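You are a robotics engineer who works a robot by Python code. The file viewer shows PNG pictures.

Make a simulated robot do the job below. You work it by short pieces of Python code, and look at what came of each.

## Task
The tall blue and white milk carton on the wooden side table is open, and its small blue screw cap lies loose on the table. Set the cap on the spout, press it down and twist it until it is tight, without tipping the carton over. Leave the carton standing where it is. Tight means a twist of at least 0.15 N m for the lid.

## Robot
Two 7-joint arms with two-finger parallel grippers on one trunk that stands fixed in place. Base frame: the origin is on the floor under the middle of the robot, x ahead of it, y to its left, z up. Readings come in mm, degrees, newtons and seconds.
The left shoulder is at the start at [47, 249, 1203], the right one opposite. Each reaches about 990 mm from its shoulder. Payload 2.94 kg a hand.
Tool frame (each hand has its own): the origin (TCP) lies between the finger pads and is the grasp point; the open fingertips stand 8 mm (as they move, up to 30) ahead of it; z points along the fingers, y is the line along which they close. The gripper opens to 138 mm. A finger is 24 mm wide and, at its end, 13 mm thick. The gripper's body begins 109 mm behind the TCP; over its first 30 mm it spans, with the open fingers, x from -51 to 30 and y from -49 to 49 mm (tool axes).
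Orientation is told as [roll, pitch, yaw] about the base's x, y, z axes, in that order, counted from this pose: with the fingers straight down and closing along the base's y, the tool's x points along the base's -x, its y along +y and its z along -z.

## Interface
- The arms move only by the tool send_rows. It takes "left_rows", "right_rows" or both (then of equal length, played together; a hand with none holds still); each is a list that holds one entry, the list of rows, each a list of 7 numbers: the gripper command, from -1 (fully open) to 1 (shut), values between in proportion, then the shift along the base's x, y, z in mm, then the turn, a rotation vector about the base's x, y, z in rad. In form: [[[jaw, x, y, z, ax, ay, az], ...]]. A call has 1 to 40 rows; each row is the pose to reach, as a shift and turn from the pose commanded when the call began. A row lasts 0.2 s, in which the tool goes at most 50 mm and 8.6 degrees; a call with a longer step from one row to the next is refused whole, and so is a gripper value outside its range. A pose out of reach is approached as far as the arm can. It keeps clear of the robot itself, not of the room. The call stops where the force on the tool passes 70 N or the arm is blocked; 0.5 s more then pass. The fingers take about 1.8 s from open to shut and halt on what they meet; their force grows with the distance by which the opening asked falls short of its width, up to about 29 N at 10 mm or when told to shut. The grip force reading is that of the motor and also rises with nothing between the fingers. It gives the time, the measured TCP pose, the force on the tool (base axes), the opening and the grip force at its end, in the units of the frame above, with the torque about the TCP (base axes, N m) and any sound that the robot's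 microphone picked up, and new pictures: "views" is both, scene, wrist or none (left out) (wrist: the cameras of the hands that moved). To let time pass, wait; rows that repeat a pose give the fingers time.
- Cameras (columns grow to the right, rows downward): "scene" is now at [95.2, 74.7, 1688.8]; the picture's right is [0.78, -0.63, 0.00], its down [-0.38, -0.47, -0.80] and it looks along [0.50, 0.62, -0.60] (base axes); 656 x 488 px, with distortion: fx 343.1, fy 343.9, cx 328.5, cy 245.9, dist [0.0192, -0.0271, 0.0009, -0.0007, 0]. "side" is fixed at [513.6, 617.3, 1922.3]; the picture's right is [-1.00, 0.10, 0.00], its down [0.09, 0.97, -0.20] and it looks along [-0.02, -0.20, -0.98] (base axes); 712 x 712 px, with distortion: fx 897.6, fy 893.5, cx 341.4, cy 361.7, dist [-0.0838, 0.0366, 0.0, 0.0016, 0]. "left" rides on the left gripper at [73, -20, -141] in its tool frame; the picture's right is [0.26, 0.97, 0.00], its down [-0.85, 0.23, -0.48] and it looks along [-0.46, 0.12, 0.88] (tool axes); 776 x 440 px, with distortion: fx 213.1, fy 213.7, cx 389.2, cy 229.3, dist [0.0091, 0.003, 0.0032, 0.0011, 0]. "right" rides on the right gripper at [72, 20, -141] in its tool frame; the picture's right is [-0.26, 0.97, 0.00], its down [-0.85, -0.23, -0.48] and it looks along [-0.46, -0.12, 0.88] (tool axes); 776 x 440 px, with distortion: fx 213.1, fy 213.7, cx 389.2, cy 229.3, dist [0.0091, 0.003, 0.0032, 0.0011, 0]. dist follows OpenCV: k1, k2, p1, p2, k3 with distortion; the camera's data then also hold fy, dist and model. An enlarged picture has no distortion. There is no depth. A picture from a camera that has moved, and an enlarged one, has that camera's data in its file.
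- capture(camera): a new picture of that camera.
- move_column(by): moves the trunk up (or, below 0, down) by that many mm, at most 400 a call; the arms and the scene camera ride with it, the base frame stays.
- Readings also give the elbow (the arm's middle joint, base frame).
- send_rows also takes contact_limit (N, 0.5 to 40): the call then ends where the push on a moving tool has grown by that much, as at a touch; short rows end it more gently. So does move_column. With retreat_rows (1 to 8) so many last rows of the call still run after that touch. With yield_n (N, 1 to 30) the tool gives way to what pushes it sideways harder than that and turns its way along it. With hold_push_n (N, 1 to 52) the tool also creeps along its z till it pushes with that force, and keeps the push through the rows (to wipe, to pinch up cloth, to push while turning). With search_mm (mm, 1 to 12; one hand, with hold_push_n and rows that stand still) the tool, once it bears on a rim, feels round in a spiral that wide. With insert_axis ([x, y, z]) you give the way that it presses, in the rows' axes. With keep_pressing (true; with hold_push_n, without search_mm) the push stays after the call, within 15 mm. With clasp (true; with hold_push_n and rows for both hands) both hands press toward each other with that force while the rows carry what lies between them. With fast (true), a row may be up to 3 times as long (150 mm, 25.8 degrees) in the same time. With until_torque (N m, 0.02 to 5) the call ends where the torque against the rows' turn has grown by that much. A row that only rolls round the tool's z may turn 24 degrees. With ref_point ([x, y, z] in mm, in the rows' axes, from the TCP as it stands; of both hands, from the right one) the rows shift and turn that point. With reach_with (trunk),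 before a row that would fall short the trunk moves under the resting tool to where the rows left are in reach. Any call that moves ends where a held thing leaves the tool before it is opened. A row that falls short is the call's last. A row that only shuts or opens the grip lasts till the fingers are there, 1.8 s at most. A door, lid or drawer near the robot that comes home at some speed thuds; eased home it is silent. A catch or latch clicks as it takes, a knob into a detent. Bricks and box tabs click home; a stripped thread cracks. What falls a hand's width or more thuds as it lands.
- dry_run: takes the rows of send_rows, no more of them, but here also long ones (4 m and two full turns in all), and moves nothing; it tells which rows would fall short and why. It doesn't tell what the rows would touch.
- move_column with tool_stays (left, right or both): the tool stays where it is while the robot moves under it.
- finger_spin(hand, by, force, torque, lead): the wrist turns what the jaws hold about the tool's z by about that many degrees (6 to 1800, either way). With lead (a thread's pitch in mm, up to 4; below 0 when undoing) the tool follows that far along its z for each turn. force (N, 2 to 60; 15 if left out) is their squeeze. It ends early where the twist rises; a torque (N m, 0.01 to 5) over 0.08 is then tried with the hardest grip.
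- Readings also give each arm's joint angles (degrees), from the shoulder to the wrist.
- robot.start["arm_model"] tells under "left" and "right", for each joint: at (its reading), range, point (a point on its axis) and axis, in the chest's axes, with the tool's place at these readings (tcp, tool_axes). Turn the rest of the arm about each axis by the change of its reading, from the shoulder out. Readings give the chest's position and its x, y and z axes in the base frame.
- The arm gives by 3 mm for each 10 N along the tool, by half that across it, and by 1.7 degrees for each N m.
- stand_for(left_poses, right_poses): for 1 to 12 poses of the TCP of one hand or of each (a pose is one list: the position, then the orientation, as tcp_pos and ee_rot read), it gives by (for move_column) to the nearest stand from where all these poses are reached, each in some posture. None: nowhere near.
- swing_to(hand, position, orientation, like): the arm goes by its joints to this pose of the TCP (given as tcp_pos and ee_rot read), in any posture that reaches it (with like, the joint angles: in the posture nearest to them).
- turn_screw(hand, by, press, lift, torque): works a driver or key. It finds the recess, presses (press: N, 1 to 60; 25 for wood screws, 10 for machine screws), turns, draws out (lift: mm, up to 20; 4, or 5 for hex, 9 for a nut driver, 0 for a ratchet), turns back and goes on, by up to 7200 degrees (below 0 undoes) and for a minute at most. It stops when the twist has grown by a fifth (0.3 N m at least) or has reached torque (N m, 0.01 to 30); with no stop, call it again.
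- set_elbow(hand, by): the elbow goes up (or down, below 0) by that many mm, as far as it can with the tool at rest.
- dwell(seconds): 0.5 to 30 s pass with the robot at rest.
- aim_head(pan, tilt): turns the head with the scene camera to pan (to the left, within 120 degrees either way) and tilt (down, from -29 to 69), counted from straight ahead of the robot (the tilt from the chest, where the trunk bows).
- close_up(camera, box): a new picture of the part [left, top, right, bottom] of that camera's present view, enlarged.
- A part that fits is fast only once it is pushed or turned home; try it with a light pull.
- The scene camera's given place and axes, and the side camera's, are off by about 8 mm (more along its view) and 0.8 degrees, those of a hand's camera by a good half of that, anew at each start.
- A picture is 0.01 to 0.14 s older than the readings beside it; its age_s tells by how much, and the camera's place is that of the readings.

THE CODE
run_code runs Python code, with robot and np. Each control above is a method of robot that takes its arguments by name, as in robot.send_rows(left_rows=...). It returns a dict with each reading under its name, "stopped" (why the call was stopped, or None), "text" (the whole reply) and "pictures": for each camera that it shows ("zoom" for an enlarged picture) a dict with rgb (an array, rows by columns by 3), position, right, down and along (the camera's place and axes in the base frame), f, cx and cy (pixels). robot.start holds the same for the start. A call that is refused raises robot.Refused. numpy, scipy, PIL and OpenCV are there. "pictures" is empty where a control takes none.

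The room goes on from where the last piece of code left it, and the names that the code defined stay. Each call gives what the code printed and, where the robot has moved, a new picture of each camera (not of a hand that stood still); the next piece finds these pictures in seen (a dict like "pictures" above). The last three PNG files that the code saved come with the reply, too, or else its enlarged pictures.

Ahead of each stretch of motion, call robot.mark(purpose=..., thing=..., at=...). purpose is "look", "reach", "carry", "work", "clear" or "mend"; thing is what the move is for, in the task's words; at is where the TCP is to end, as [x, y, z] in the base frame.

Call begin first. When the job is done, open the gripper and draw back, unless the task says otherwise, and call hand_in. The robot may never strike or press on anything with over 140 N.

Request:
begin()

```text
The code runs in /workdir/runs/start0.
clock: 0.0
left_tcp_pos: [407.3, 434.8, 1304.0]
left_ee_rot: [0.0, 0.0, 0.1]
left_ft_force: [-0.8, -0.2, -0.3]
left_wrist_torque: [0.03, -0.02, 0.01]
left_finger_gap: 138.0
left_grasp_force: 0.1
left_joint angles: [6.2, 131.5, 26.7, 101.9, 137.8, -102.8, 29.1]
left_elbow: [77.1, 519.7, 1462.2]
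right_tcp_pos: [508.7, 23.3, 1321.7]
right_ee_rot: [0.0, 0.0, 0.0]
right_ft_force: [-0.7, -0.6, -0.7]
right_wrist_torque: [-0.01, 0.02, -0.03]
right_finger_gap: 138.1
right_grasp_force: 0.1
right_joint angles: [121.5, 35.5, -68.3, 62.0, -66.6, 113.5, -120.0]
right_elbow: [385.2, -265.4, 1429.0]
trunk travel left (down, up): [-375.0, 359.0]
chest position: [26.2, 1.0, 1204.5]
chest axes: [[0.9975, 0.0004, -0.0701], [-0.0004, 1.0, -0.0003], [0.0701, 0.0003, 0.9975]]
head pan, tilt: [51.1, 37.0]
at 0 s; pictures: scene, right, left, side
```

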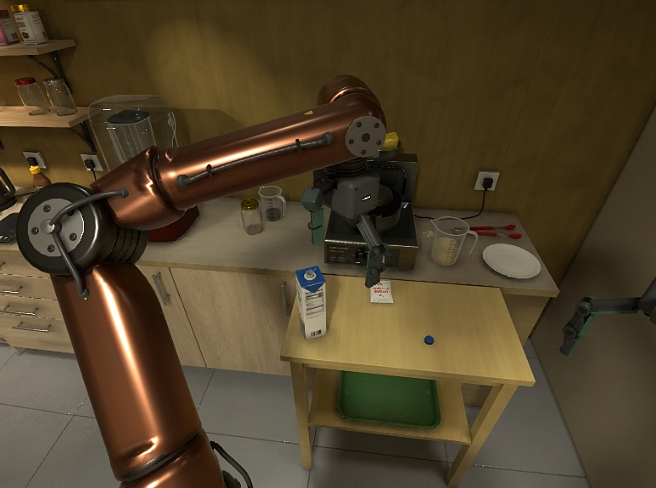

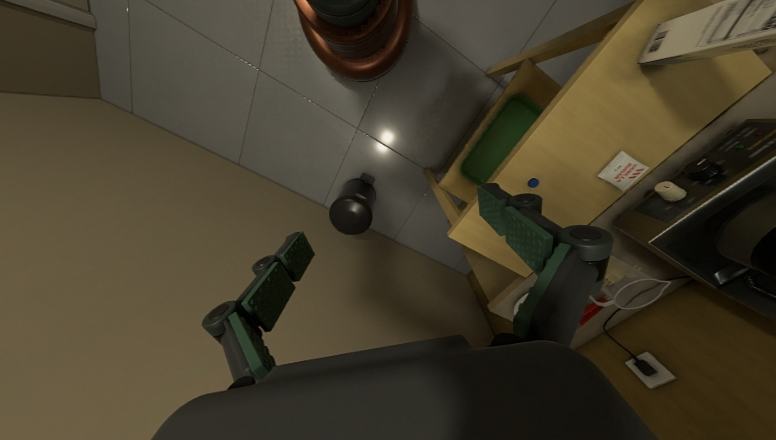

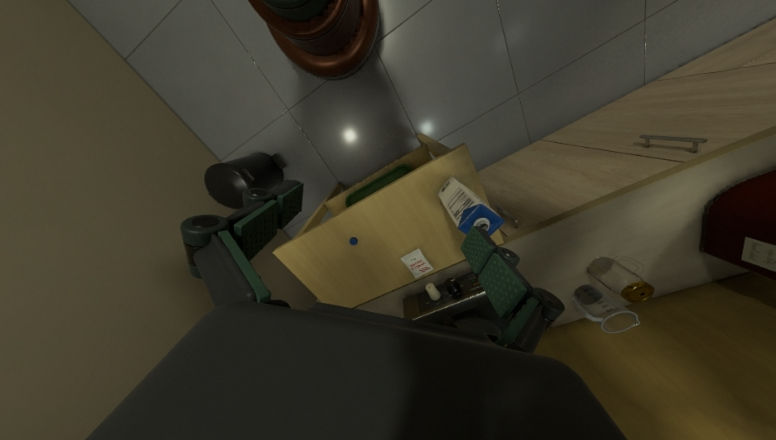

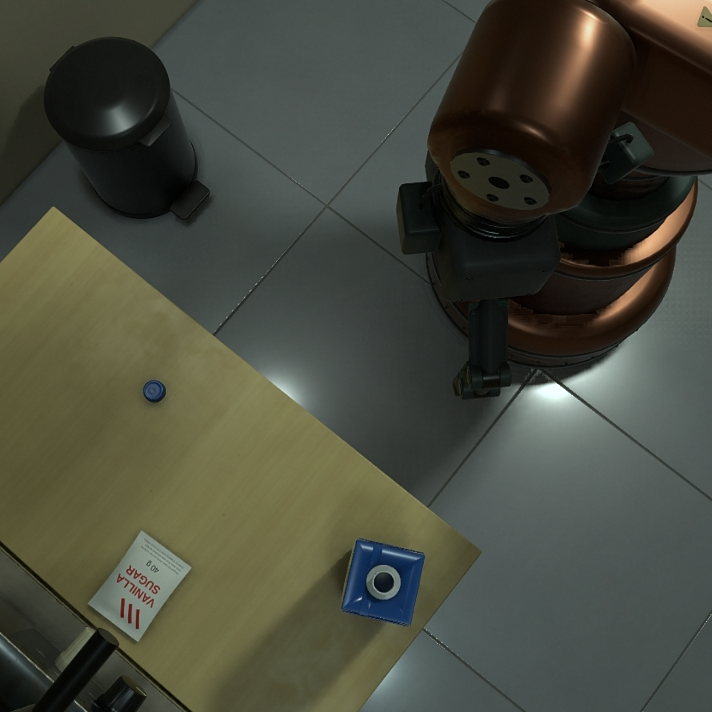

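```python
import json
print(robot.start.keys())
for k,v in robot.start.items():
    if k not in('pictures',): print(k, v)
for c,p in robot.start['pictures'].items():
    print(c,{k:v for k,v in p.items() if k!='rgb'})
Z={}
Z['side_carton']=robot.close_up(camera='side',box=[323,520,443,640])
Z['side_cap']=robot.close_up(camera='side',box=[114,351,194,431])
Z['scene_carton']=robot.close_up(camera='scene',box=[262,255,362,345])
```

```text
dict_keys(['stopped', 'text', 'clock', 'left_tcp_pos', 'left_ee_rot', 'left_ft_force', 'left_wrist_torque', 'left_finger_gap', 'left_grasp_force', 'left_joint angles', 'left_elbow', 'right_tcp_pos', 'right_ee_rot', 'right_ft_force', 'right_wrist_torque', 'right_finger_gap', 'right_grasp_force', 'right_joint angles', 'right_elbow', 'trunk travel left (down, up)', 'chest position', 'chest axes', 'head pan, tilt', 'pictures', 'arm_model'])
stopped None
text clock: 0.0
left_tcp_pos: [407.3, 434.8, 1304.0]
left_ee_rot: [0.0, 0.0, 0.1]
left_ft_force: [-0.8, -0.2, -0.3]
left_wrist_torque: [0.03, -0.02, 0.01]
left_finger_gap: 138.0
left_grasp_force: 0.1
left_joint angles: [6.2, 131.5, 26.7, 101.9, 137.8, -102.8, 29.1]
left_elbow: [77.1, 519.7, 1462.2]
right_tcp_pos: [508.7, 23.3, 1321.7]
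right_ee_rot: [0.0, 0.0, 0.0]
right_ft_force: [-0.7, -0.6, -0.7]
right_wrist_torque: [-0.01, 0.02, -0.03]
right_finger_gap: 138.1
right_grasp_force: 0.1
right_joint angles: [121.5, 35.5, -68.3, 62.0, -66.6, 113.5, -120.0]
right_elbow: [385.2, -265.4, 1429.0]
trunk travel left (down, up): [-375.0, 359.0]
chest position: [26.2, 1.0, 1204.5]
chest axes: [[0.9975, 0.0004, -0.0701], [-0.0004, 1.0, -0.0003], [0.0701, 0.0003, 0.9975]]
head pan, tilt: [51.1, 37.0]
clock 0.0
left_tcp_pos [407.3, 434.8, 1304.0]
left_ee_rot [0.0, 0.0, 0.1]
left_ft_force [-0.8, -0.2, -0.3]
left_wrist_torque [0.03, -0.02, 0.01]
left_finger_gap 138.0
left_grasp_force 0.1
left_joint angles [6.2, 131.5, 26.7, 101.9, 137.8, -102.8, 29.1]
left_elbow [77.1, 519.7, 1462.2]
right_tcp_pos [508.7, 23.3, 1321.7]
right_ee_rot [0.0, 0.0, 0.0]
right_ft_force [-0.7, -0.6, -0.7]
right_wrist_torque [-0.01, 0.02, -0.03]
right_finger_gap 138.1
right_grasp_force 0.1
right_joint angles [121.5, 35.5, -68.3, 62.0, -66.6, 113.5, -120.0]
right_elbow [385.2, -265.4, 1429.0]
trunk travel left (down, up) [-375.0, 359.0]
chest position [26.2, 1.0, 1204.5]
chest axes [[0.9975, 0.0004, -0.0701], [-0.0004, 1.0, -0.0003], [0.0701, 0.0003, 0.9975]]
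head pan, tilt [51.1, 37.0]
arm_model {'left': {'at': [6.17, 131.45, 26.74, 101.91, 137.82, -102.83, 29.09], 'range': [[-66.0, 170.0], [-23.0, 147.0], [-147.0, 147.0], [2.0, 144.0], [-164.0, 164.0], [-115.0, 115.0], [-172.0, 172.0]], 'point': [[19.6, 174.6, 0.1], [22.0, 248.5, 0.3], [17.0, 332.7, 74.4], [32.1, 518.9, 260.9], [128.6, 487.7, 315.3], [356.4, 433.7, 383.7], [360.3, 433.8, 328.8]], 'axis': [[0.0001, -0.9552, -0.2958], [0.9942, -0.0318, 0.1029], [0.0444, -0.75, -0.66], [0.5349, 0.5758, -0.6183], [-0.8347, 0.4733, -0.2814], [-0.4842, -0.8743, -0.0345], [-0.0704, -0.0003, 0.9975]], 'slides': [False, False, False, False, False, False, False], 'tcp': [374.5, 433.8, 127.3], 'tool_axes': [[-0.9975, -0.0009, -0.0704], [-0.0009, 1.0, 0.0003], [0.0704, 0.0003, -0.9975]]}, 'right': {'at': [121.49, 35.51, -68.33, 62.04, -66.59, 113.51, -119.99], 'range': [[-66.0, 170.0], [-23.0, 147.0], [-147.0, 147.0], [2.0, 144.0], [-164.0, 164.0], [-115.0, 115.0], [-172.0, 172.0]], 'point': [[19.7, -175.3, 0.0], [38.3, -239.4, 31.8], [129.2, -256.7, 95.5], [343.1, -265.9, 249.9], [412.4, -197.0, 310.6], [456.6, 22.4, 407.7], [460.4, 22.4, 352.8]], 'axis': [[-0.0001, -0.9554, 0.2952], [0.5226, -0.2517, -0.8146], [0.8094, -0.1539, 0.5668], [-0.5846, -0.1188, 0.8026], [0.4291, 0.7943, 0.4301], [-0.8642, 0.4996, -0.0605], [0.07, 0.0002, -0.9976]], 'slides': [False, False, False, False, False, False, False], 'tcp': [474.6, 22.4, 151.3], 'tool_axes': [[-0.9976, -0.0004, -0.07], [-0.0004, 1.0, 0.0002], [0.07, 0.0002, -0.9976]]}}
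scene {'position': array([  95.2,   74.7, 1688.8]), 'right': array([ 0.7781, -0.6281,  0.    ]), 'down': array([-0.3786, -0.4689, -0.798 ]), 'along': array([ 0.5012,  0.6209, -0.6027]), 'f': 343.1, 'cx': 328.5, 'cy': 245.9, 'fy': 343.9, 'dist': array([ 0.0192, -0.0271,  0.0009, -0.0007,  0.    ]), 'model': 'radial', 'age_s': 0.021}
right {'position': array([ 438.1,   43.2, 1463.8]), 'right': array([ 0.2624,  0.965 , -0.0025]), 'down': array([ 0.8494, -0.2297,  0.4752]), 'along': array([ 0.458 , -0.1268, -0.8798]), 'f': 213.1, 'cx': 389.2, 'cy': 229.3, 'fy': 213.7, 'dist': array([0.0091, 0.003 , 0.0032, 0.0011, 0.    ]), 'model': 'radial', 'age_s': 0.047}
left {'position': array([ 335.4,  414.5, 1445.6]), 'right': array([-2.622e-01,  9.650e-01,  1.000e-04]), 'down': array([0.8493, 0.2307, 0.4749]), 'along': array([ 0.4583,  0.1246, -0.88  ]), 'f': 213.1, 'cx': 389.2, 'cy': 229.3, 'fy': 213.7, 'dist': array([0.0091, 0.003 , 0.0032, 0.0011, 0.    ]), 'model': 'radial', 'age_s': 0.022}
side {'position': array([ 513.6,  617.3, 1922.3]), 'right': array([-0.9954,  0.0958,  0.    ]), 'down': array([ 0.0937,  0.9743, -0.205 ]), 'along': array([-0.0196, -0.204 , -0.9788]), 'f': 897.6, 'cx': 341.4, 'cy': 361.7, 'fy': 893.5, 'dist': array([-0.0838,  0.0366,  0.    ,  0.0016,  0.    ]), 'model': 'radial', 'age_s': 0.042}
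at 0 s; pictures: 002_zoom.png, 003_zoom.png, 004_zoom.png
```

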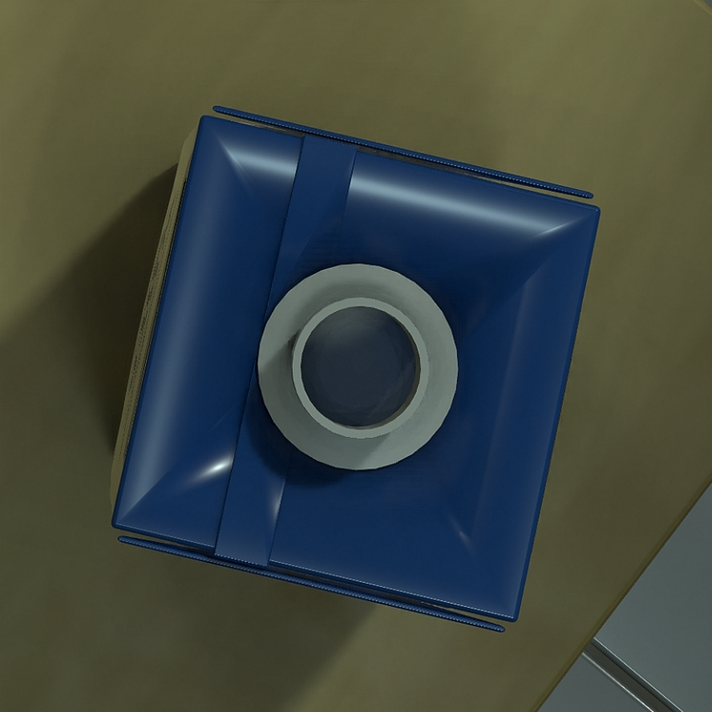

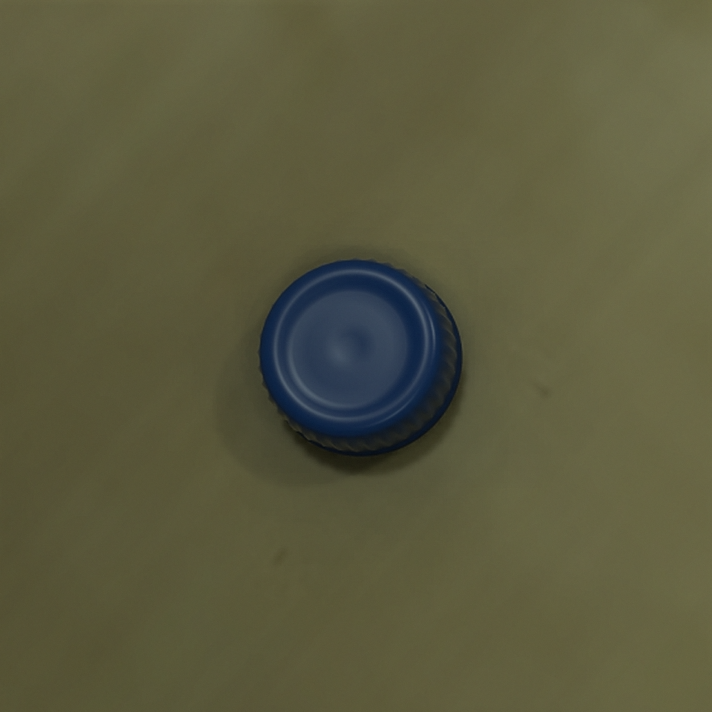

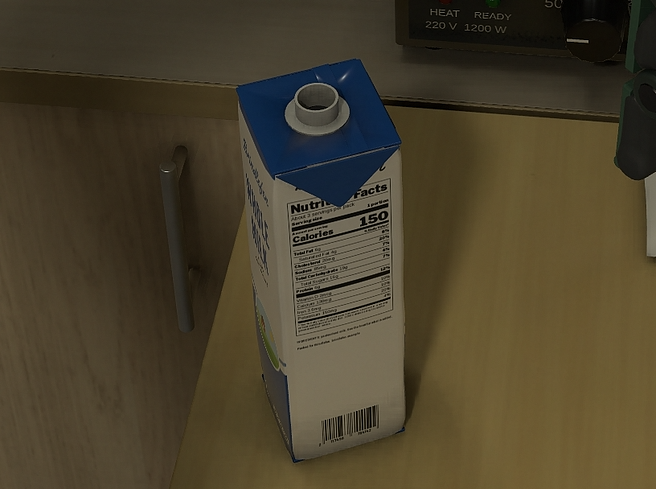

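```python
Z['scene_cap']=robot.close_up(camera='scene',box=[399,318,459,362])
Z['left_carton']=robot.close_up(camera='left',box=[410,165,540,245])
Z['left_cap']=robot.close_up(camera='left',box=[313,217,393,263])
for k,z in Z.items():
    p=z['pictures']['zoom']; print(k,p['rgb'].shape,{a:b for a,b in p.items() if a!='rgb'})
```

```text
side_carton (712, 712, 3) {'position': array([ 513.6,  617.3, 1922.3]), 'right': array([-0.9954,  0.0958,  0.    ]), 'down': array([ 0.0937,  0.9743, -0.205 ]), 'along': array([-0.0196, -0.204 , -0.9788]), 'f': 5216.8, 'cx': 113.0, 'cy': -926.7, 'age_s': 0.042}
side_cap (712, 712, 3) {'position': array([ 513.6,  617.3, 1922.3]), 'right': array([-0.9954,  0.0958,  0.    ]), 'down': array([ 0.0937,  0.9743, -0.205 ]), 'along': array([-0.0196, -0.204 , -0.9788]), 'f': 7872.3, 'cx': 2008.3, 'cy': 96.2, 'age_s': 0.042}
scene_carton (489, 656, 3) {'position': array([  95.2,   74.7, 1688.8]), 'right': array([ 0.7781, -0.6281,  0.    ]), 'down': array([-0.3786, -0.4689, -0.798 ]), 'along': array([ 0.5012,  0.6209, -0.6027]), 'f': 1871.3, 'cx': 417.7, 'cy': -49.5, 'age_s': 0.021}
scene_cap (489, 656, 3) {'position': array([  95.2,   74.7, 1688.8]), 'right': array([ 0.7781, -0.6281,  0.    ]), 'down': array([-0.3786, -0.4689, -0.798 ]), 'along': array([ 0.5012,  0.6209, -0.6027]), 'f': 3756.6, 'cx': -770.1, 'cy': -780.0, 'age_s': 0.021}
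left_carton (443, 776, 3) {'position': array([ 335.4,  414.5, 1445.6]), 'right': array([-2.622e-01,  9.650e-01,  1.000e-04]), 'down': array([0.8493, 0.2307, 0.4749]), 'along': array([ 0.4583,  0.1246, -0.88  ]), 'f': 1180.0, 'cx': -84.2, 'cy': 355.8, 'age_s': 0.022}
left_cap (443, 776, 3) {'position': array([ 335.4,  414.5, 1445.6]), 'right': array([-2.622e-01,  9.650e-01,  1.000e-04]), 'down': array([0.8493, 0.2307, 0.4749]), 'along': array([ 0.4583,  0.1246, -0.88  ]), 'f': 2053.9, 'cx': 736.7, 'cy': 118.7, 'age_s': 0.022}
at 0 s; pictures: 005_zoom.png, 006_zoom.png, 007_zoom.png
```

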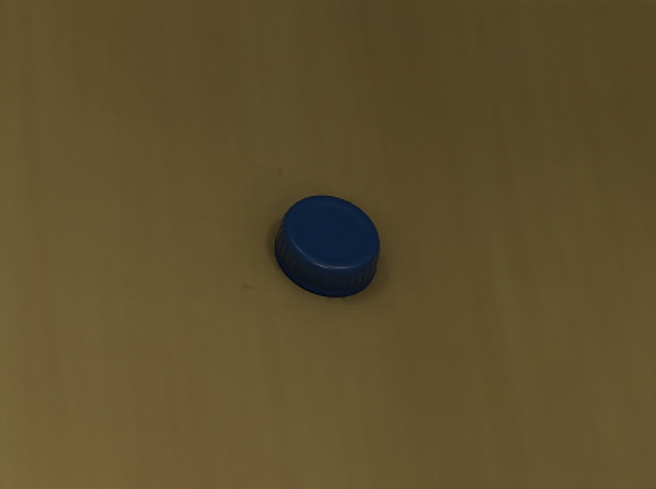

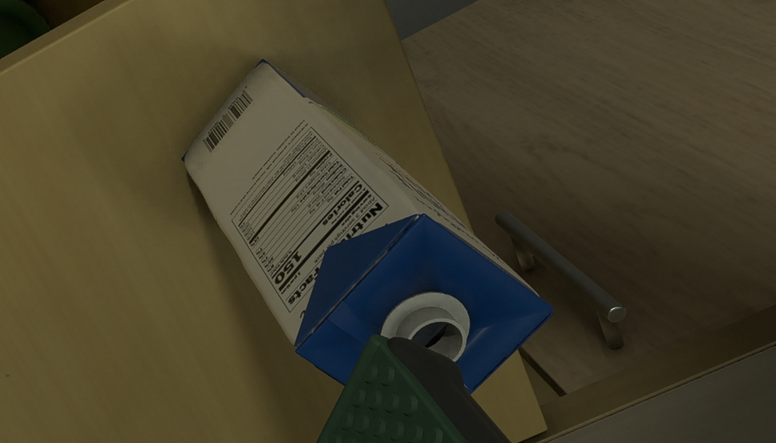

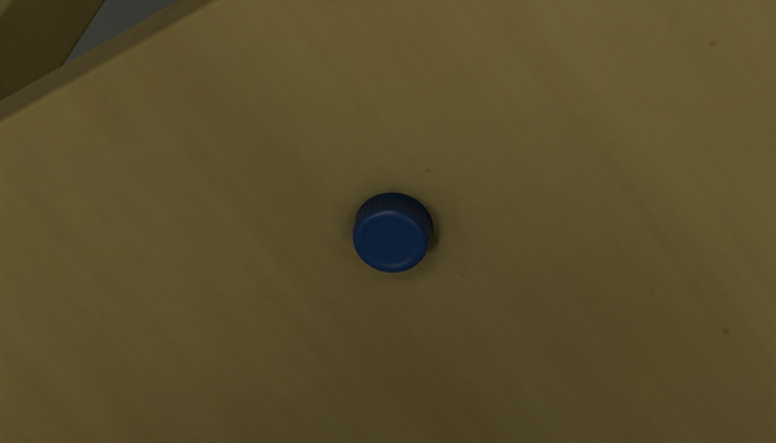

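```python
Z['right_cap']=robot.close_up(camera='right',box=[494,160,574,206])
Z['right_carton']=robot.close_up(camera='right',box=[626,0,776,85])
def P(k): return Z[k]['pictures']['zoom']
def ray(p,u,v):
    if 'dist' in p and p['dist'] is not None:
        import cv2
        K=np.array([[p['f'],0,p['cx']],[0,p.get('fy',p['f']),p['cy']],[0,0,1]])
        x,y=cv2.undistortPoints(np.array([[[u,v]]],float),K,np.array(p['dist'],float))[0,0]
    else:
        x=(u-p['cx'])/p['f']; y=(v-p['cy'])/p['f']
    d=p['along']+x*p['right']+y*p['down']
    return np.array(p['position'],float), d/np.linalg.norm(d)
def tri(rays):
    A=np.zeros((3,3));b=np.zeros(3)
    for o,d in rays:
        M=np.eye(3)-np.outer(d,d);A+=M;b+=M@o
    X=np.linalg.solve(A,b)
    return X,[np.round((np.eye(3)-np.outer(d,d))@(o-X),1) for o,d in rays]
def onz(r,z):
    o,d=r; return o+d*(z-o[2])/d[2]
def proj(p,X):
    v=np.array(X,float)-p['position']; z=v@p['along']
    x=v@p['right']/z; y=v@p['down']/z
    if 'dist' in p and p['dist'] is not None:
        k1,k2,p1,p2,k3=p['dist']; r2=x*x+y*y; s=1+k1*r2+k2*r2*r2+k3*r2**3
        x,y=x*s+2*p1*x*y+p2*(r2+2*x*x), y*s+p1*(r2+2*y*y)+2*p2*x*y
    return np.array([p['cx']+p['f']*x, p['cy']+p.get('fy',p['f'])*y])
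np.set_printoptions(precision=2,suppress=True,linewidth=150)
print('cap top',tri([ray(P('side_cap'),349,348),ray(P('scene_cap'),331,232),ray(P('left_cap'),390,241)]))
print('spout top',tri([ray(P('side_carton'),360,367),ray(P('scene_carton'),317,96),ray(P('left_carton'),436,342)]))
print('corner -x-y',tri([ray(P('side_carton'),600,207),ray(P('scene_carton'),272,177),ray(P('left_carton'),421,213)]))
print('corner +x-y',tri([ray(P('side_carton'),202,116),ray(P('scene_carton'),401,143),ray(P('left_carton'),296,350)]))
print('corner -x+y',tri([ray(P('side_carton'),517,622),ray(P('scene_carton'),237,86),ray(P('left_carton'),552,311)]))
print('corner +x+y',tri([ray(P('side_carton'),112,526),ray(P('scene_carton'),359,59)]))
print('bottom -x-y',tri([ray(P('scene_carton'),296,462),ray(P('left_carton'),263,60)]))
print('bottom +x-y',tri([ray(P('scene_carton'),405,431),ray(P('left_carton'),182,159)]))
```

```text
cap top (array([730.48, 398.76, 844.82]), [array([-5.2,  7. , -2.4]), array([ 8.6, -5.3,  4.6]), array([-3.5, -1.6, -2.2])])
spout top (array([ 481.45,  646.98, 1074.73]), [array([-3.6,  5. ,  0.4]), array([ 9.2, -3.6,  2.6]), array([-5.6, -1.4, -3. ])])
corner -x-y (array([ 439.95,  626.16, 1061.88]), [array([-3.8,  5.2,  0.4]), array([ 8.2, -3.3,  1.7]), array([-4.4, -1.8, -2.1])])
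corner +x-y (array([ 502.22,  606.06, 1061.38]), [array([-3.7,  4.8,  0. ]), array([ 8.5, -3.7,  2.5]), array([-4.8, -1.1, -2.6])])
corner -x+y (array([ 461.49,  688.14, 1064.83]), [array([-4.6,  5.5,  0.8]), array([ 9.1, -3.6,  2. ]), array([-4.5, -1.9, -2.8])])
corner +x+y (array([ 525.31,  667.99, 1066.57]), [array([-6.2,  4.9,  0.3]), array([ 6.2, -4.9, -0.3])])
bottom -x-y (array([437.48, 612.71, 868.31]), [array([ 5. , -4.2, -0.6]), array([-5. ,  4.2,  0.6])])
bottom +x-y (array([497.66, 595.32, 862.12]), [array([ 5.6, -4.1,  0.2]), array([-5.6,  4.1, -0.2])])
at 0 s; pictures: 008_zoom.png, 009_zoom.png
```

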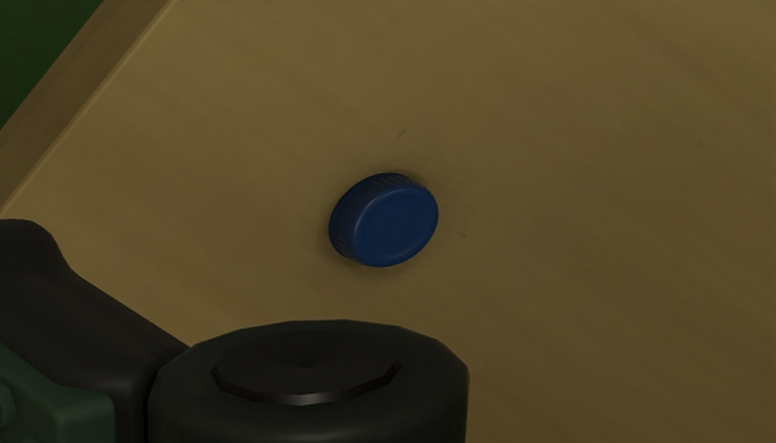

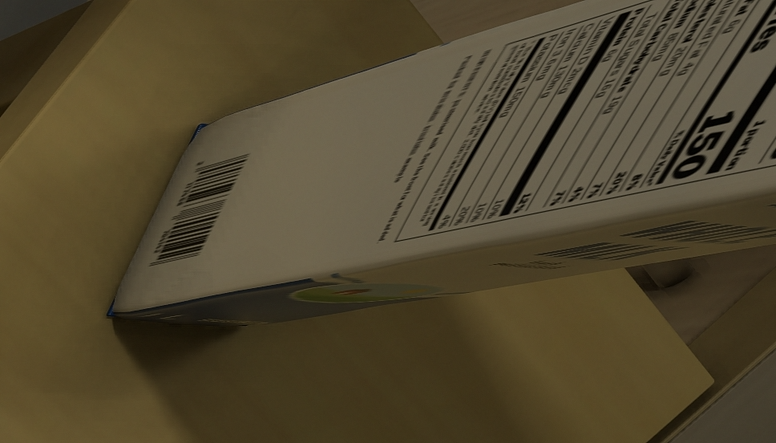

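```python
Z['side_sugar']=robot.close_up(camera='side',box=[75,520,205,650])
Z['scene_sugar']=robot.close_up(camera='scene',box=[350,268,414,316])
Z['left_sugar']=robot.close_up(camera='left',box=[377,240,457,286])
```

```text
at 0 s; pictures: 010_zoom.png, 011_zoom.png, 012_zoom.png
```

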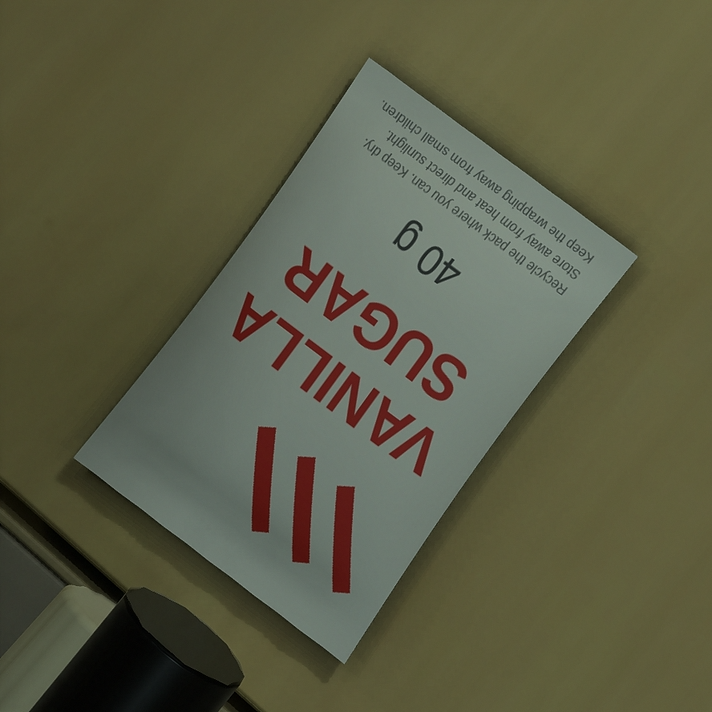

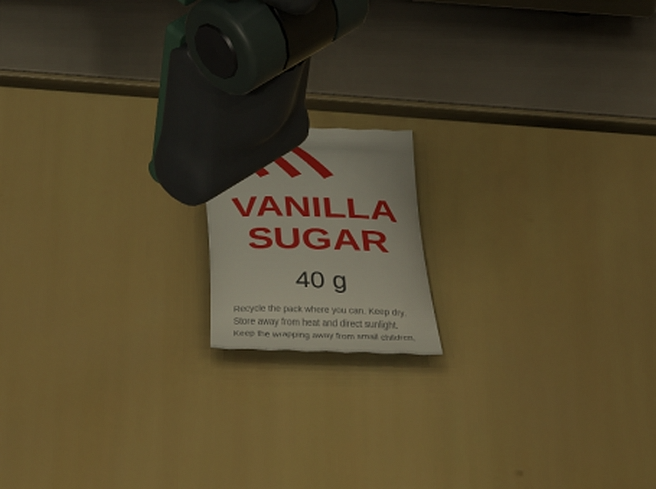

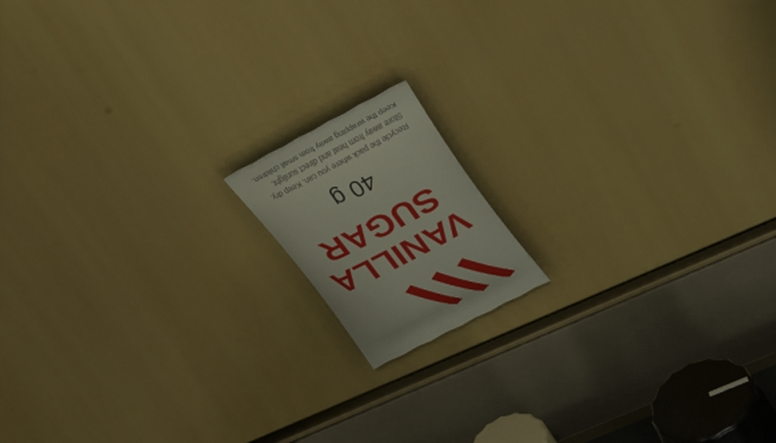

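```python
Z['right_sugar']=robot.close_up(camera='right',box=[578,145,668,196])
from PIL import Image, ImageDraw
def mosaic(items,name,s=330):
    W=Image.new('RGB',(s*len(items[0]),s*len(items)))
    for i,row in enumerate(items):
        for j,k in enumerate(row):
            if k is None: continue
            im=Image.fromarray(P(k)['rgb']); print(k,im.size)
            W.paste(im.resize((s,s)),(j*s,i*s))
    W.save(name)
Z['side_tA']=robot.close_up(camera='side',box=[421,492,541,612])
Z['side_tB']=robot.close_up(camera='side',box=[0,147,120,267])
```

```text
at 0 s; pictures: 013_zoom.png, 014_zoom.png, 015_zoom.png
```

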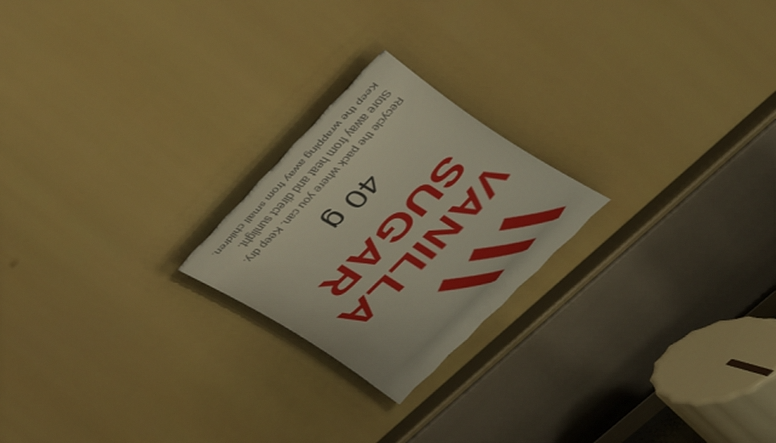

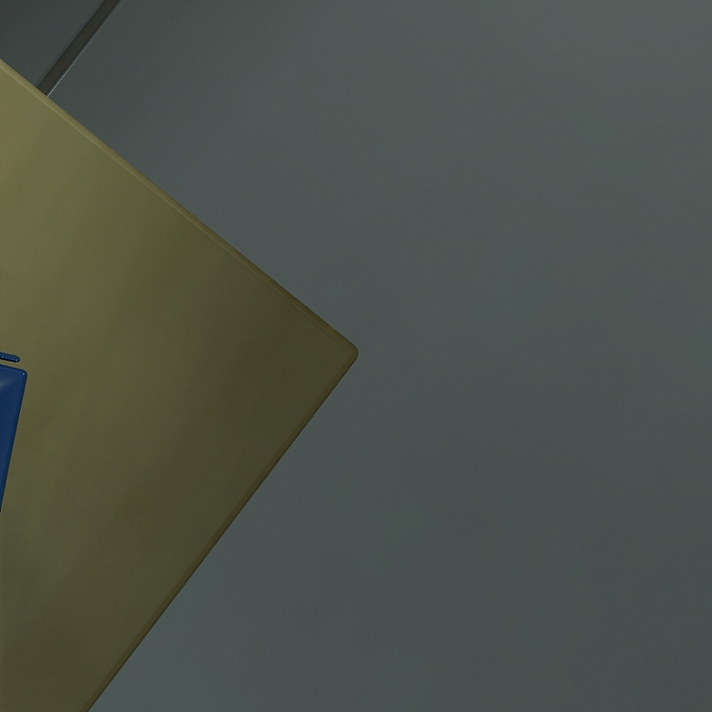

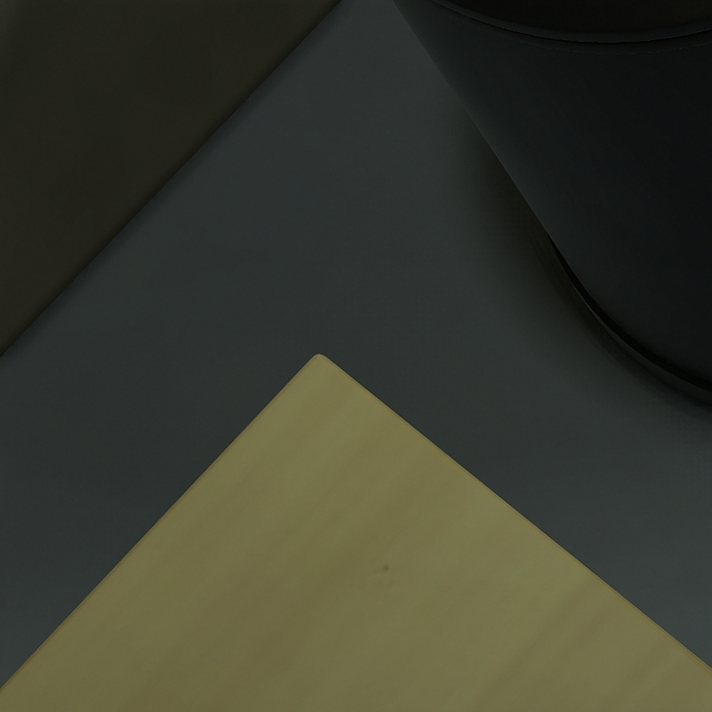

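```python
Z['scene_tA']=robot.close_up(camera='scene',box=[250,330,330,390])
Z['scene_tB']=robot.close_up(camera='scene',box=[495,352,575,412])
Z['left_tA']=robot.close_up(camera='left',box=[420,120,510,171])
```

```text
at 0 s; pictures: 016_zoom.png, 017_zoom.png, 018_zoom.png
```

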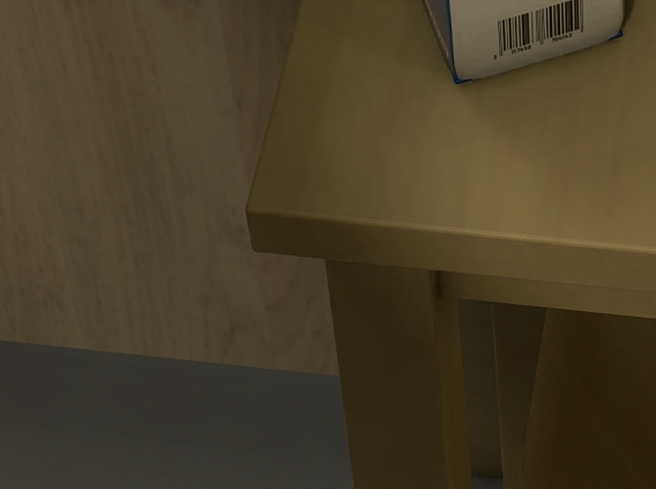

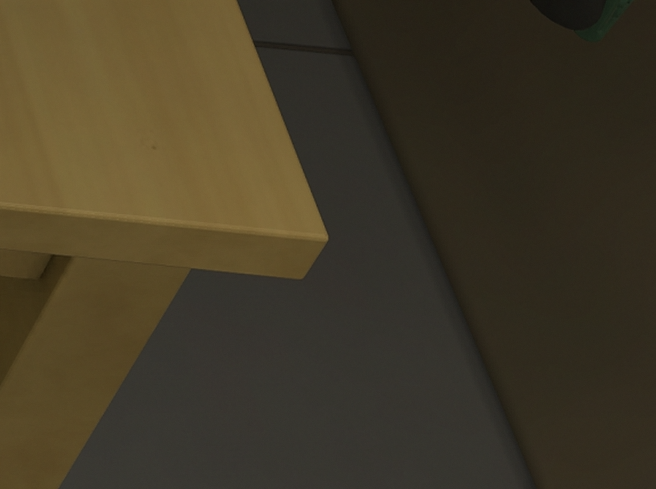

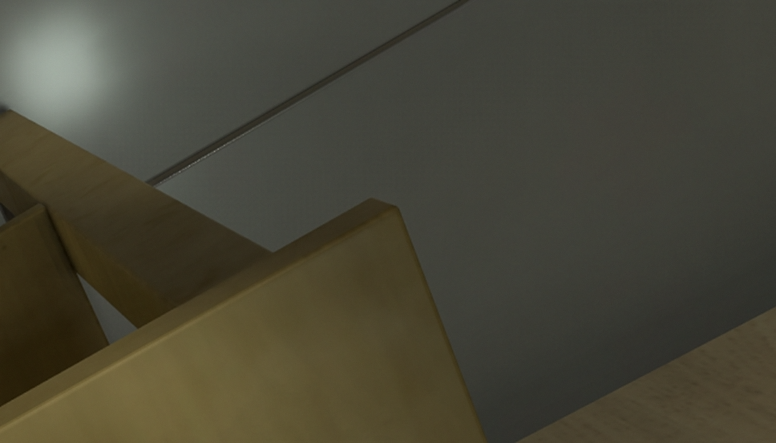

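```python
Z['left_tB']=robot.close_up(camera='left',box=[235,225,325,276])
Z['right_tB']=robot.close_up(camera='right',box=[405,210,495,261])
Z['right_tD']=robot.close_up(camera='right',box=[686,45,776,96])
```

```text
at 0 s; pictures: 019_zoom.png, 020_zoom.png, 021_zoom.png
```

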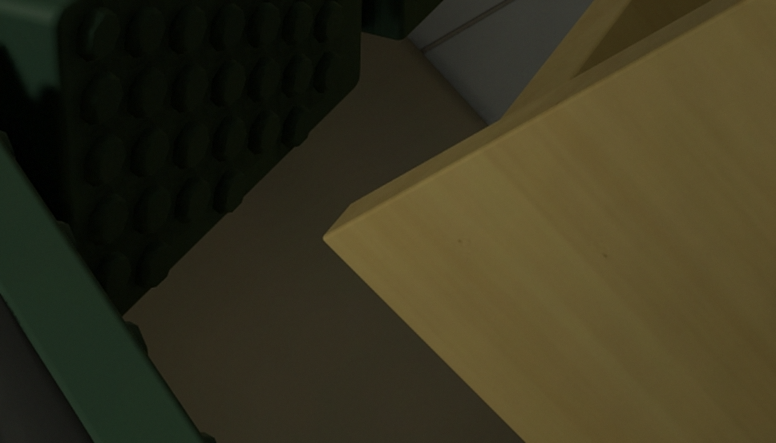

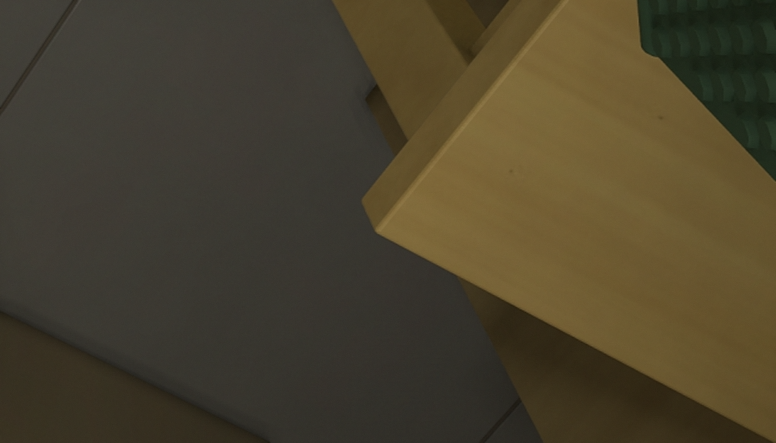

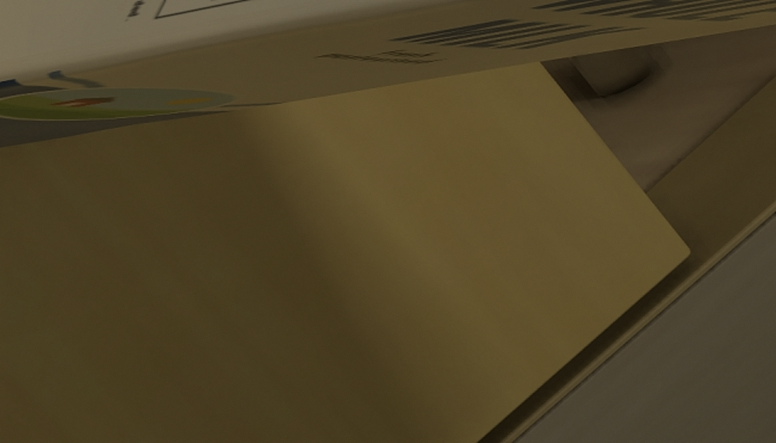

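```python
from scipy.optimize import least_squares
from scipy.spatial.transform import Rotation as Rot
# obs: point name -> list of (zoomkey,u,v)
OBS={
'cap':[('side_cap',349,348),('scene_cap',331,232),('left_cap',390,241),('right_cap',395,224)],
'spout':[('side_carton',360,367),('scene_carton',317,96),('left_carton',436,342)],
'c_mm':[('side_carton',600,207),('scene_carton',272,177),('left_carton',421,213)],
'c_pm':[('side_carton',202,116),('scene_carton',401,143),('left_carton',296,350)],
'c_mp':[('side_carton',517,622),('scene_carton',237,86),('left_carton',552,311)],
'c_pp':[('side_carton',112,526),('scene_carton',359,59)],
'b_mm':[('scene_carton',296,462),('left_carton',263,60),('right_carton',201,124)],
'b_pm':[('scene_carton',405,431),('left_carton',182,159),('right_carton',109,316)],
's1':[('side_sugar',369,58),('scene_sugar',443,354),('left_sugar',224,179),('right_sugar',179,269)],
's2':[('side_sugar',638,257),('scene_sugar',211,347),('left_sugar',406,81),('right_sugar',385,51)],
's3':[('side_sugar',345,663),('left_sugar',550,281),('right_sugar',610,200)],
's4':[('side_sugar',74,458),('scene_sugar',412,130),('left_sugar',373,368),('right_sugar',399,404)],
'tA':[('side_tA',357,353),('scene_tA',247,209),('left_tA',398,207)],
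'tB':[('side_tB',319,354),('scene_tB',327,238),('left_tB',324,238),('right_tB',377,232)],
'k1':[('side_tB',385,568),('scene_tB',154,147),('left_tB',460,241),('right_tB',511,171)],
'k2':[('side_cap',546,392),('scene_cap',247,287),('left_cap',427,171),('right_cap',402,132)],
'k3':[('side_cap',281,555),('scene_cap',279,170),('left_cap',461,274),('right_cap',464,235)],
}
# tool frames
def Rtool(rpy): return Rot.from_euler('xyz',rpy,degrees=True).as_matrix()@np.diag([-1.,1,-1])
CAMS=['side','scene','left','right']
SIG={'side':(6,0.6),'scene':(6,0.6),'left':(3,0.35),'right':(3,0.35)}
def corr(p,c):
    R=np.stack([p['right'],p['down'],p['along']],1)
    U,_,Vt=np.linalg.svd(R);R=U@Vt
    R2=R@Rot.from_rotvec(np.radians(c[3:])).as_matrix()
    q=dict(p);q['position']=p['position']+R@c[:3];q['right'],q['down'],q['along']=R2.T
    return q
def bundle(OBS,flat=(),verbose=True,extra=None):
    names=list(OBS)
    X0=[tri([ray(P(k),u,v) for k,u,v in OBS[n]])[0] for n in names]
    def unpack(x):
        C={c:x[6*i:6*i+6] for i,c in enumerate(CAMS)}
        X={n:x[25+3*i:28+3*i] for i,n in enumerate(names)}
        return C,x[24],X
    def res(x):
        C,zt,X=unpack(x);r=[]
        for n in names:
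            for k,u,v in OBS[n]:
                p=corr(P(k),C[k.split('_')[0]])
                d=np.linalg.norm(X[n]-p['position'])
                s=np.hypot(1.2,0.35*p['f']/d)
                r+=list((proj(p,X[n])-[u,v])/s)
        for c in CAMS:
            r+=list(C[c][:3]/SIG[c][0]/np.array([1,1,1.5]))+list(C[c][3:]/SIG[c][1])
        for n,dz,s in flat: r.append((X[n][2]-zt-dz)/s)
        if extra: r+=extra(X,zt)
        return np.array(r)
    x0=np.concatenate([np.zeros(24),[840],np.ravel(X0)])
    s=least_squares(res,x0,loss='soft_l1',f_scale=2)
    C,zt,X=unpack(s.x)
    cov=np.linalg.inv(s.jac.T@s.jac);sd=np.sqrt(np.diag(cov))
    if verbose:
        print('cost',s.cost,'zt',zt,sd[24])
        for c in CAMS: print(c,C[c])
        for i,n in enumerate(names):
            print(n,X[n],sd[25+3*i:28+3*i],[np.round(proj(corr(P(k),C[k.split('_')[0]]),X[n])-[u,v],1).tolist() for k,u,v in OBS[n]])
    return C,zt,X
FLAT=[('k1',0,.3),('k2',0,.3),('k3',0,.3),('tA',-1,1),('tB',-1,1),('b_mm',0.5,1),('b_pm',0.5,1)]
def ex(X,zt):
    r=[(X[a][2]-X['c_mm'][2])/0.7 for a in('c_pm','c_mp','c_pp')]
    r+=list((X['b_mm'][:2]-X['c_mm'][:2])/1.)+list((X['b_pm'][:2]-X['c_pm'][:2])/1.)
    return r
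C,zt,X=bundle(OBS,FLAT,extra=ex)
```

```text
cost 18.10757381048856 zt 845.3274945548563 7.544728786922235
side [ 2.76  2.54  1.09  0.87 -0.02  0.3 ]
scene [ 1.43 -1.42 -1.76 -0.51 -0.8  -0.24]
left [-0.72  2.5  -4.13  0.29 -0.24 -0.11]
right [-0.38 -2.35  4.88 -0.28 -0.2   0.03]
cap [719.25 393.24 855.25] [4.62 3.06 7.45] [[1.7, 0.5], [0.3, 0.8], [0.2, 0.1], [0.5, 1.4]]
spout [ 475.28  641.78 1076.62] [3.2  4.1  5.51] [[1.7, 0.4], [-0.5, 1.2], [-0.7, 2.6]]
c_mm [ 434.03  620.95 1064.54] [3.07 3.94 5.55] [[-0.5, -1.1], [0.5, -1.5], [1.1, -0.1]]
c_pm [ 495.75  600.65 1064.46] [3.25 3.82 5.55] [[1.6, 1.0], [0.4, -0.0], [-0.7, 0.7]]
c_mp [ 455.31  683.2  1065.19] [3.21 4.43 5.57] [[-3.3, -0.0], [-0.2, 1.4], [1.2, -1.4]]
c_pp [ 516.73  662.43 1064.69] [3.4  4.29 5.58] [[0.5, 0.6], [0.8, 0.4]]
b_mm [434.81 621.29 846.45] [3.25 4.08 7.57] [[-1.7, -0.4], [-0.7, -0.8], [-0.2, 0.4]]
b_pm [495.68 601.09 845.99] [3.4  3.96 7.57] [[-0.1, -1.5], [-0.4, 0.4], [-1.0, -0.9]]
s1 [743.78 560.17 852.1 ] [4.91 3.95 7.71] [[0.4, -0.1], [-0.6, -0.3], [-0.1, -0.0], [-0.2, 0.5]]
s2 [687.57 608.96 851.82] [4.54 4.21 7.73] [[-0.6, -0.1], [-0.3, -0.3], [-0.2, -0.3], [-0.0, -0.2]]
s3 [755.7  687.68 852.  ] [5.15 4.89 7.98] [[-0.2, 0.0], [-0.2, -0.6], [0.2, 0.1]]
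s4 [812.11 639.03 852.05] [5.54 4.6  7.94] [[-0.1, -0.5], [0.0, 0.8], [0.9, 0.6], [0.0, 0.1]]
tA [347.21 624.76 844.15] [3.22 4.13 7.54] [[0.4, -0.1], [-0.5, -0.3], [-0.5, 0.4]]
tB [839.11 134.56 844.57] [5.71 3.4  7.59] [[-0.5, 0.5], [0.1, -0.7], [-0.3, -0.2], [-0.8, -1.1]]
k1 [825.66 187.09 845.32] [5.55 3.2  7.55] [[0.1, -0.1], [0.1, -0.3], [0.1, -0.1], [-0.1, 0.0]]
k2 [694.74 399.78 845.26] [4.46 3.06 7.54] [[-1.5, -1.5], [-0.1, -0.1], [0.1, -0.6], [0.8, -0.4]]
k3 [732.34 419.28 845.33] [4.75 3.2  7.55] [[0.2, 0.5], [1.4, 0.5], [0.2, 0.1], [0.5, -0.4]]
at 0 s; pictures: none, as the robot has not moved
```

```python
def rpy_of(R): return Rot.from_matrix(R@np.diag([-1.,1,-1])).as_euler('xyz',degrees=True)
def Rfrom(z,y):
    z=np.array(z,float);z/=np.linalg.norm(z);y=np.array(y,float);y-=z*(y@z);y/=np.linalg.norm(y)
    return np.stack([np.cross(y,z),y,z],1)
a=np.radians(71.4);e2=np.array([np.cos(a),np.sin(a),0]);e1=np.array([np.sin(a),-np.cos(a),0])
ctr=np.array([475.4,641.8,0])
Rh=Rfrom(e2,e1);print(rpy_of(Rh))
def show(r): print({k:v for k,v in r.items() if k not in('pictures','text')} if 'text' not in r else r['text'])
for back in (0,10,20):
  for z in (950,1000):
    pr=list(ctr-e2*back+[0,0,z])+list(rpy_of(Rh))
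    r=robot.stand_for(right_poses=[[float(v) for v in pr]])
    print(back,z,end=' ');show(r)
show(robot.stand_for(left_poses=[[719,393,851,0,0,0],[475,642,1075,0,0,0],[475,642,1120,0,0,0]]))
show(robot.stand_for(right_poses=[[475,642,1075,0,0,60]]))
show(robot.stand_for(right_poses=[[719,393,851,0,0,40]]))
```

```text
solution.py:74: UserWarning: Gimbal lock detected. Setting third angle to zero since it is not possible to uniquely determine all angles.
[108.6  90.    0. ]
0 950 by: -300.0
0 1000 by: -300.0
10 950 by: -300.0
10 1000 by: -300.0
20 950 by: -300.0
20 1000 by: -300.0
by: 0.0
by: None
by: None
at 0 s; pictures: scene, side
```

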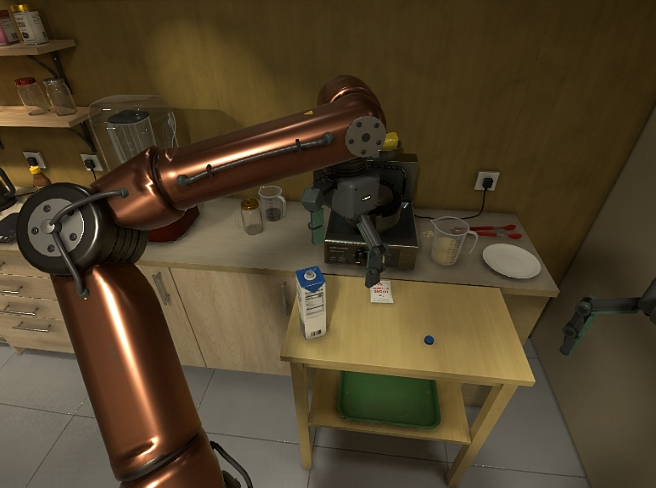

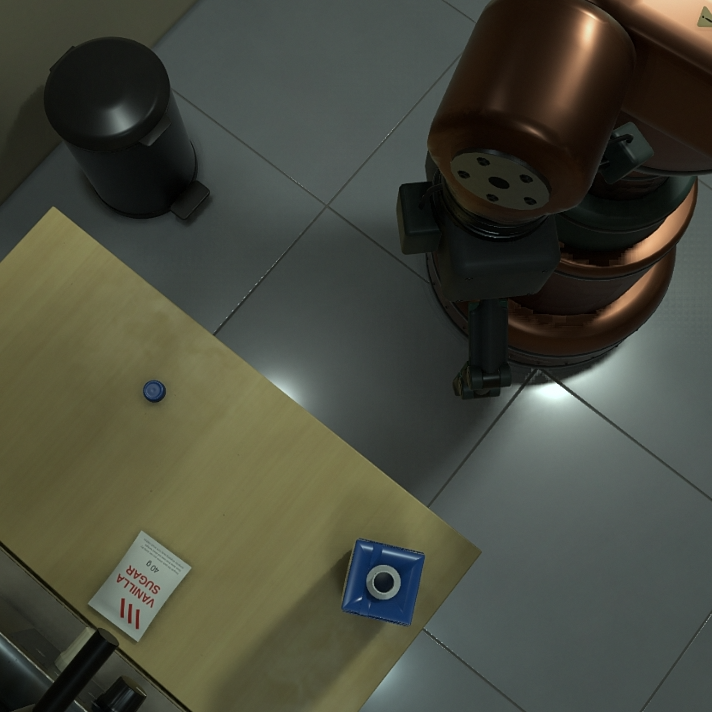

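```python
import warnings; warnings.filterwarnings('ignore')
def L(v): return [float(x) for x in v]
for back in (0,20):
  for z in (930,970,1000,1030):
   for tilt in (0,10,20):
    t=np.radians(tilt)
    R=Rfrom(e2*np.cos(t)+np.array([0,0,-np.sin(t)]),e1)
    pr=L(list(ctr-e2*back+[0,0,z])+list(rpy_of(R)))
    r1=robot.stand_for(right_poses=[pr])
    r=robot.stand_for(right_poses=[pr]*3,left_poses=[[719,393,851,0,0,0],[475,642,1075,0,0,0],[475,642,1120,0,0,0]])
    print(back,z,tilt,r1['text'],r['text'])
```

```text
0 930 0 by: -300.0 by: None
0 930 10 by: -300.0 by: -200.0
0 930 20 by: -300.0 by: None
0 970 0 by: -300.0 by: -200.0
0 970 10 by: -300.0 by: -200.0
0 970 20 by: None by: None
0 1000 0 by: -300.0 by: -200.0
0 1000 10 by: -200.0 by: -200.0
0 1000 20 by: None by: None
0 1030 0 by: -200.0 by: -200.0
0 1030 10 by: -200.0 by: -200.0
0 1030 20 by: None by: None
20 930 0 by: -300.0 by: -200.0
20 930 10 by: -300.0 by: -200.0
20 930 20 by: -300.0 by: -200.0
20 970 0 by: -300.0 by: -200.0
20 970 10 by: -300.0 by: -200.0
20 970 20 by: -200.0 by: -200.0
20 1000 0 by: -300.0 by: -200.0
20 1000 10 by: -200.0 by: -200.0
20 1000 20 by: -200.0 by: -200.0
20 1030 0 by: -200.0 by: -200.0
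20 1030 10 by: -200.0 by: -200.0
20 1030 20 by: -200.0 by: -200.0
at 0 s; pictures: scene, side
```

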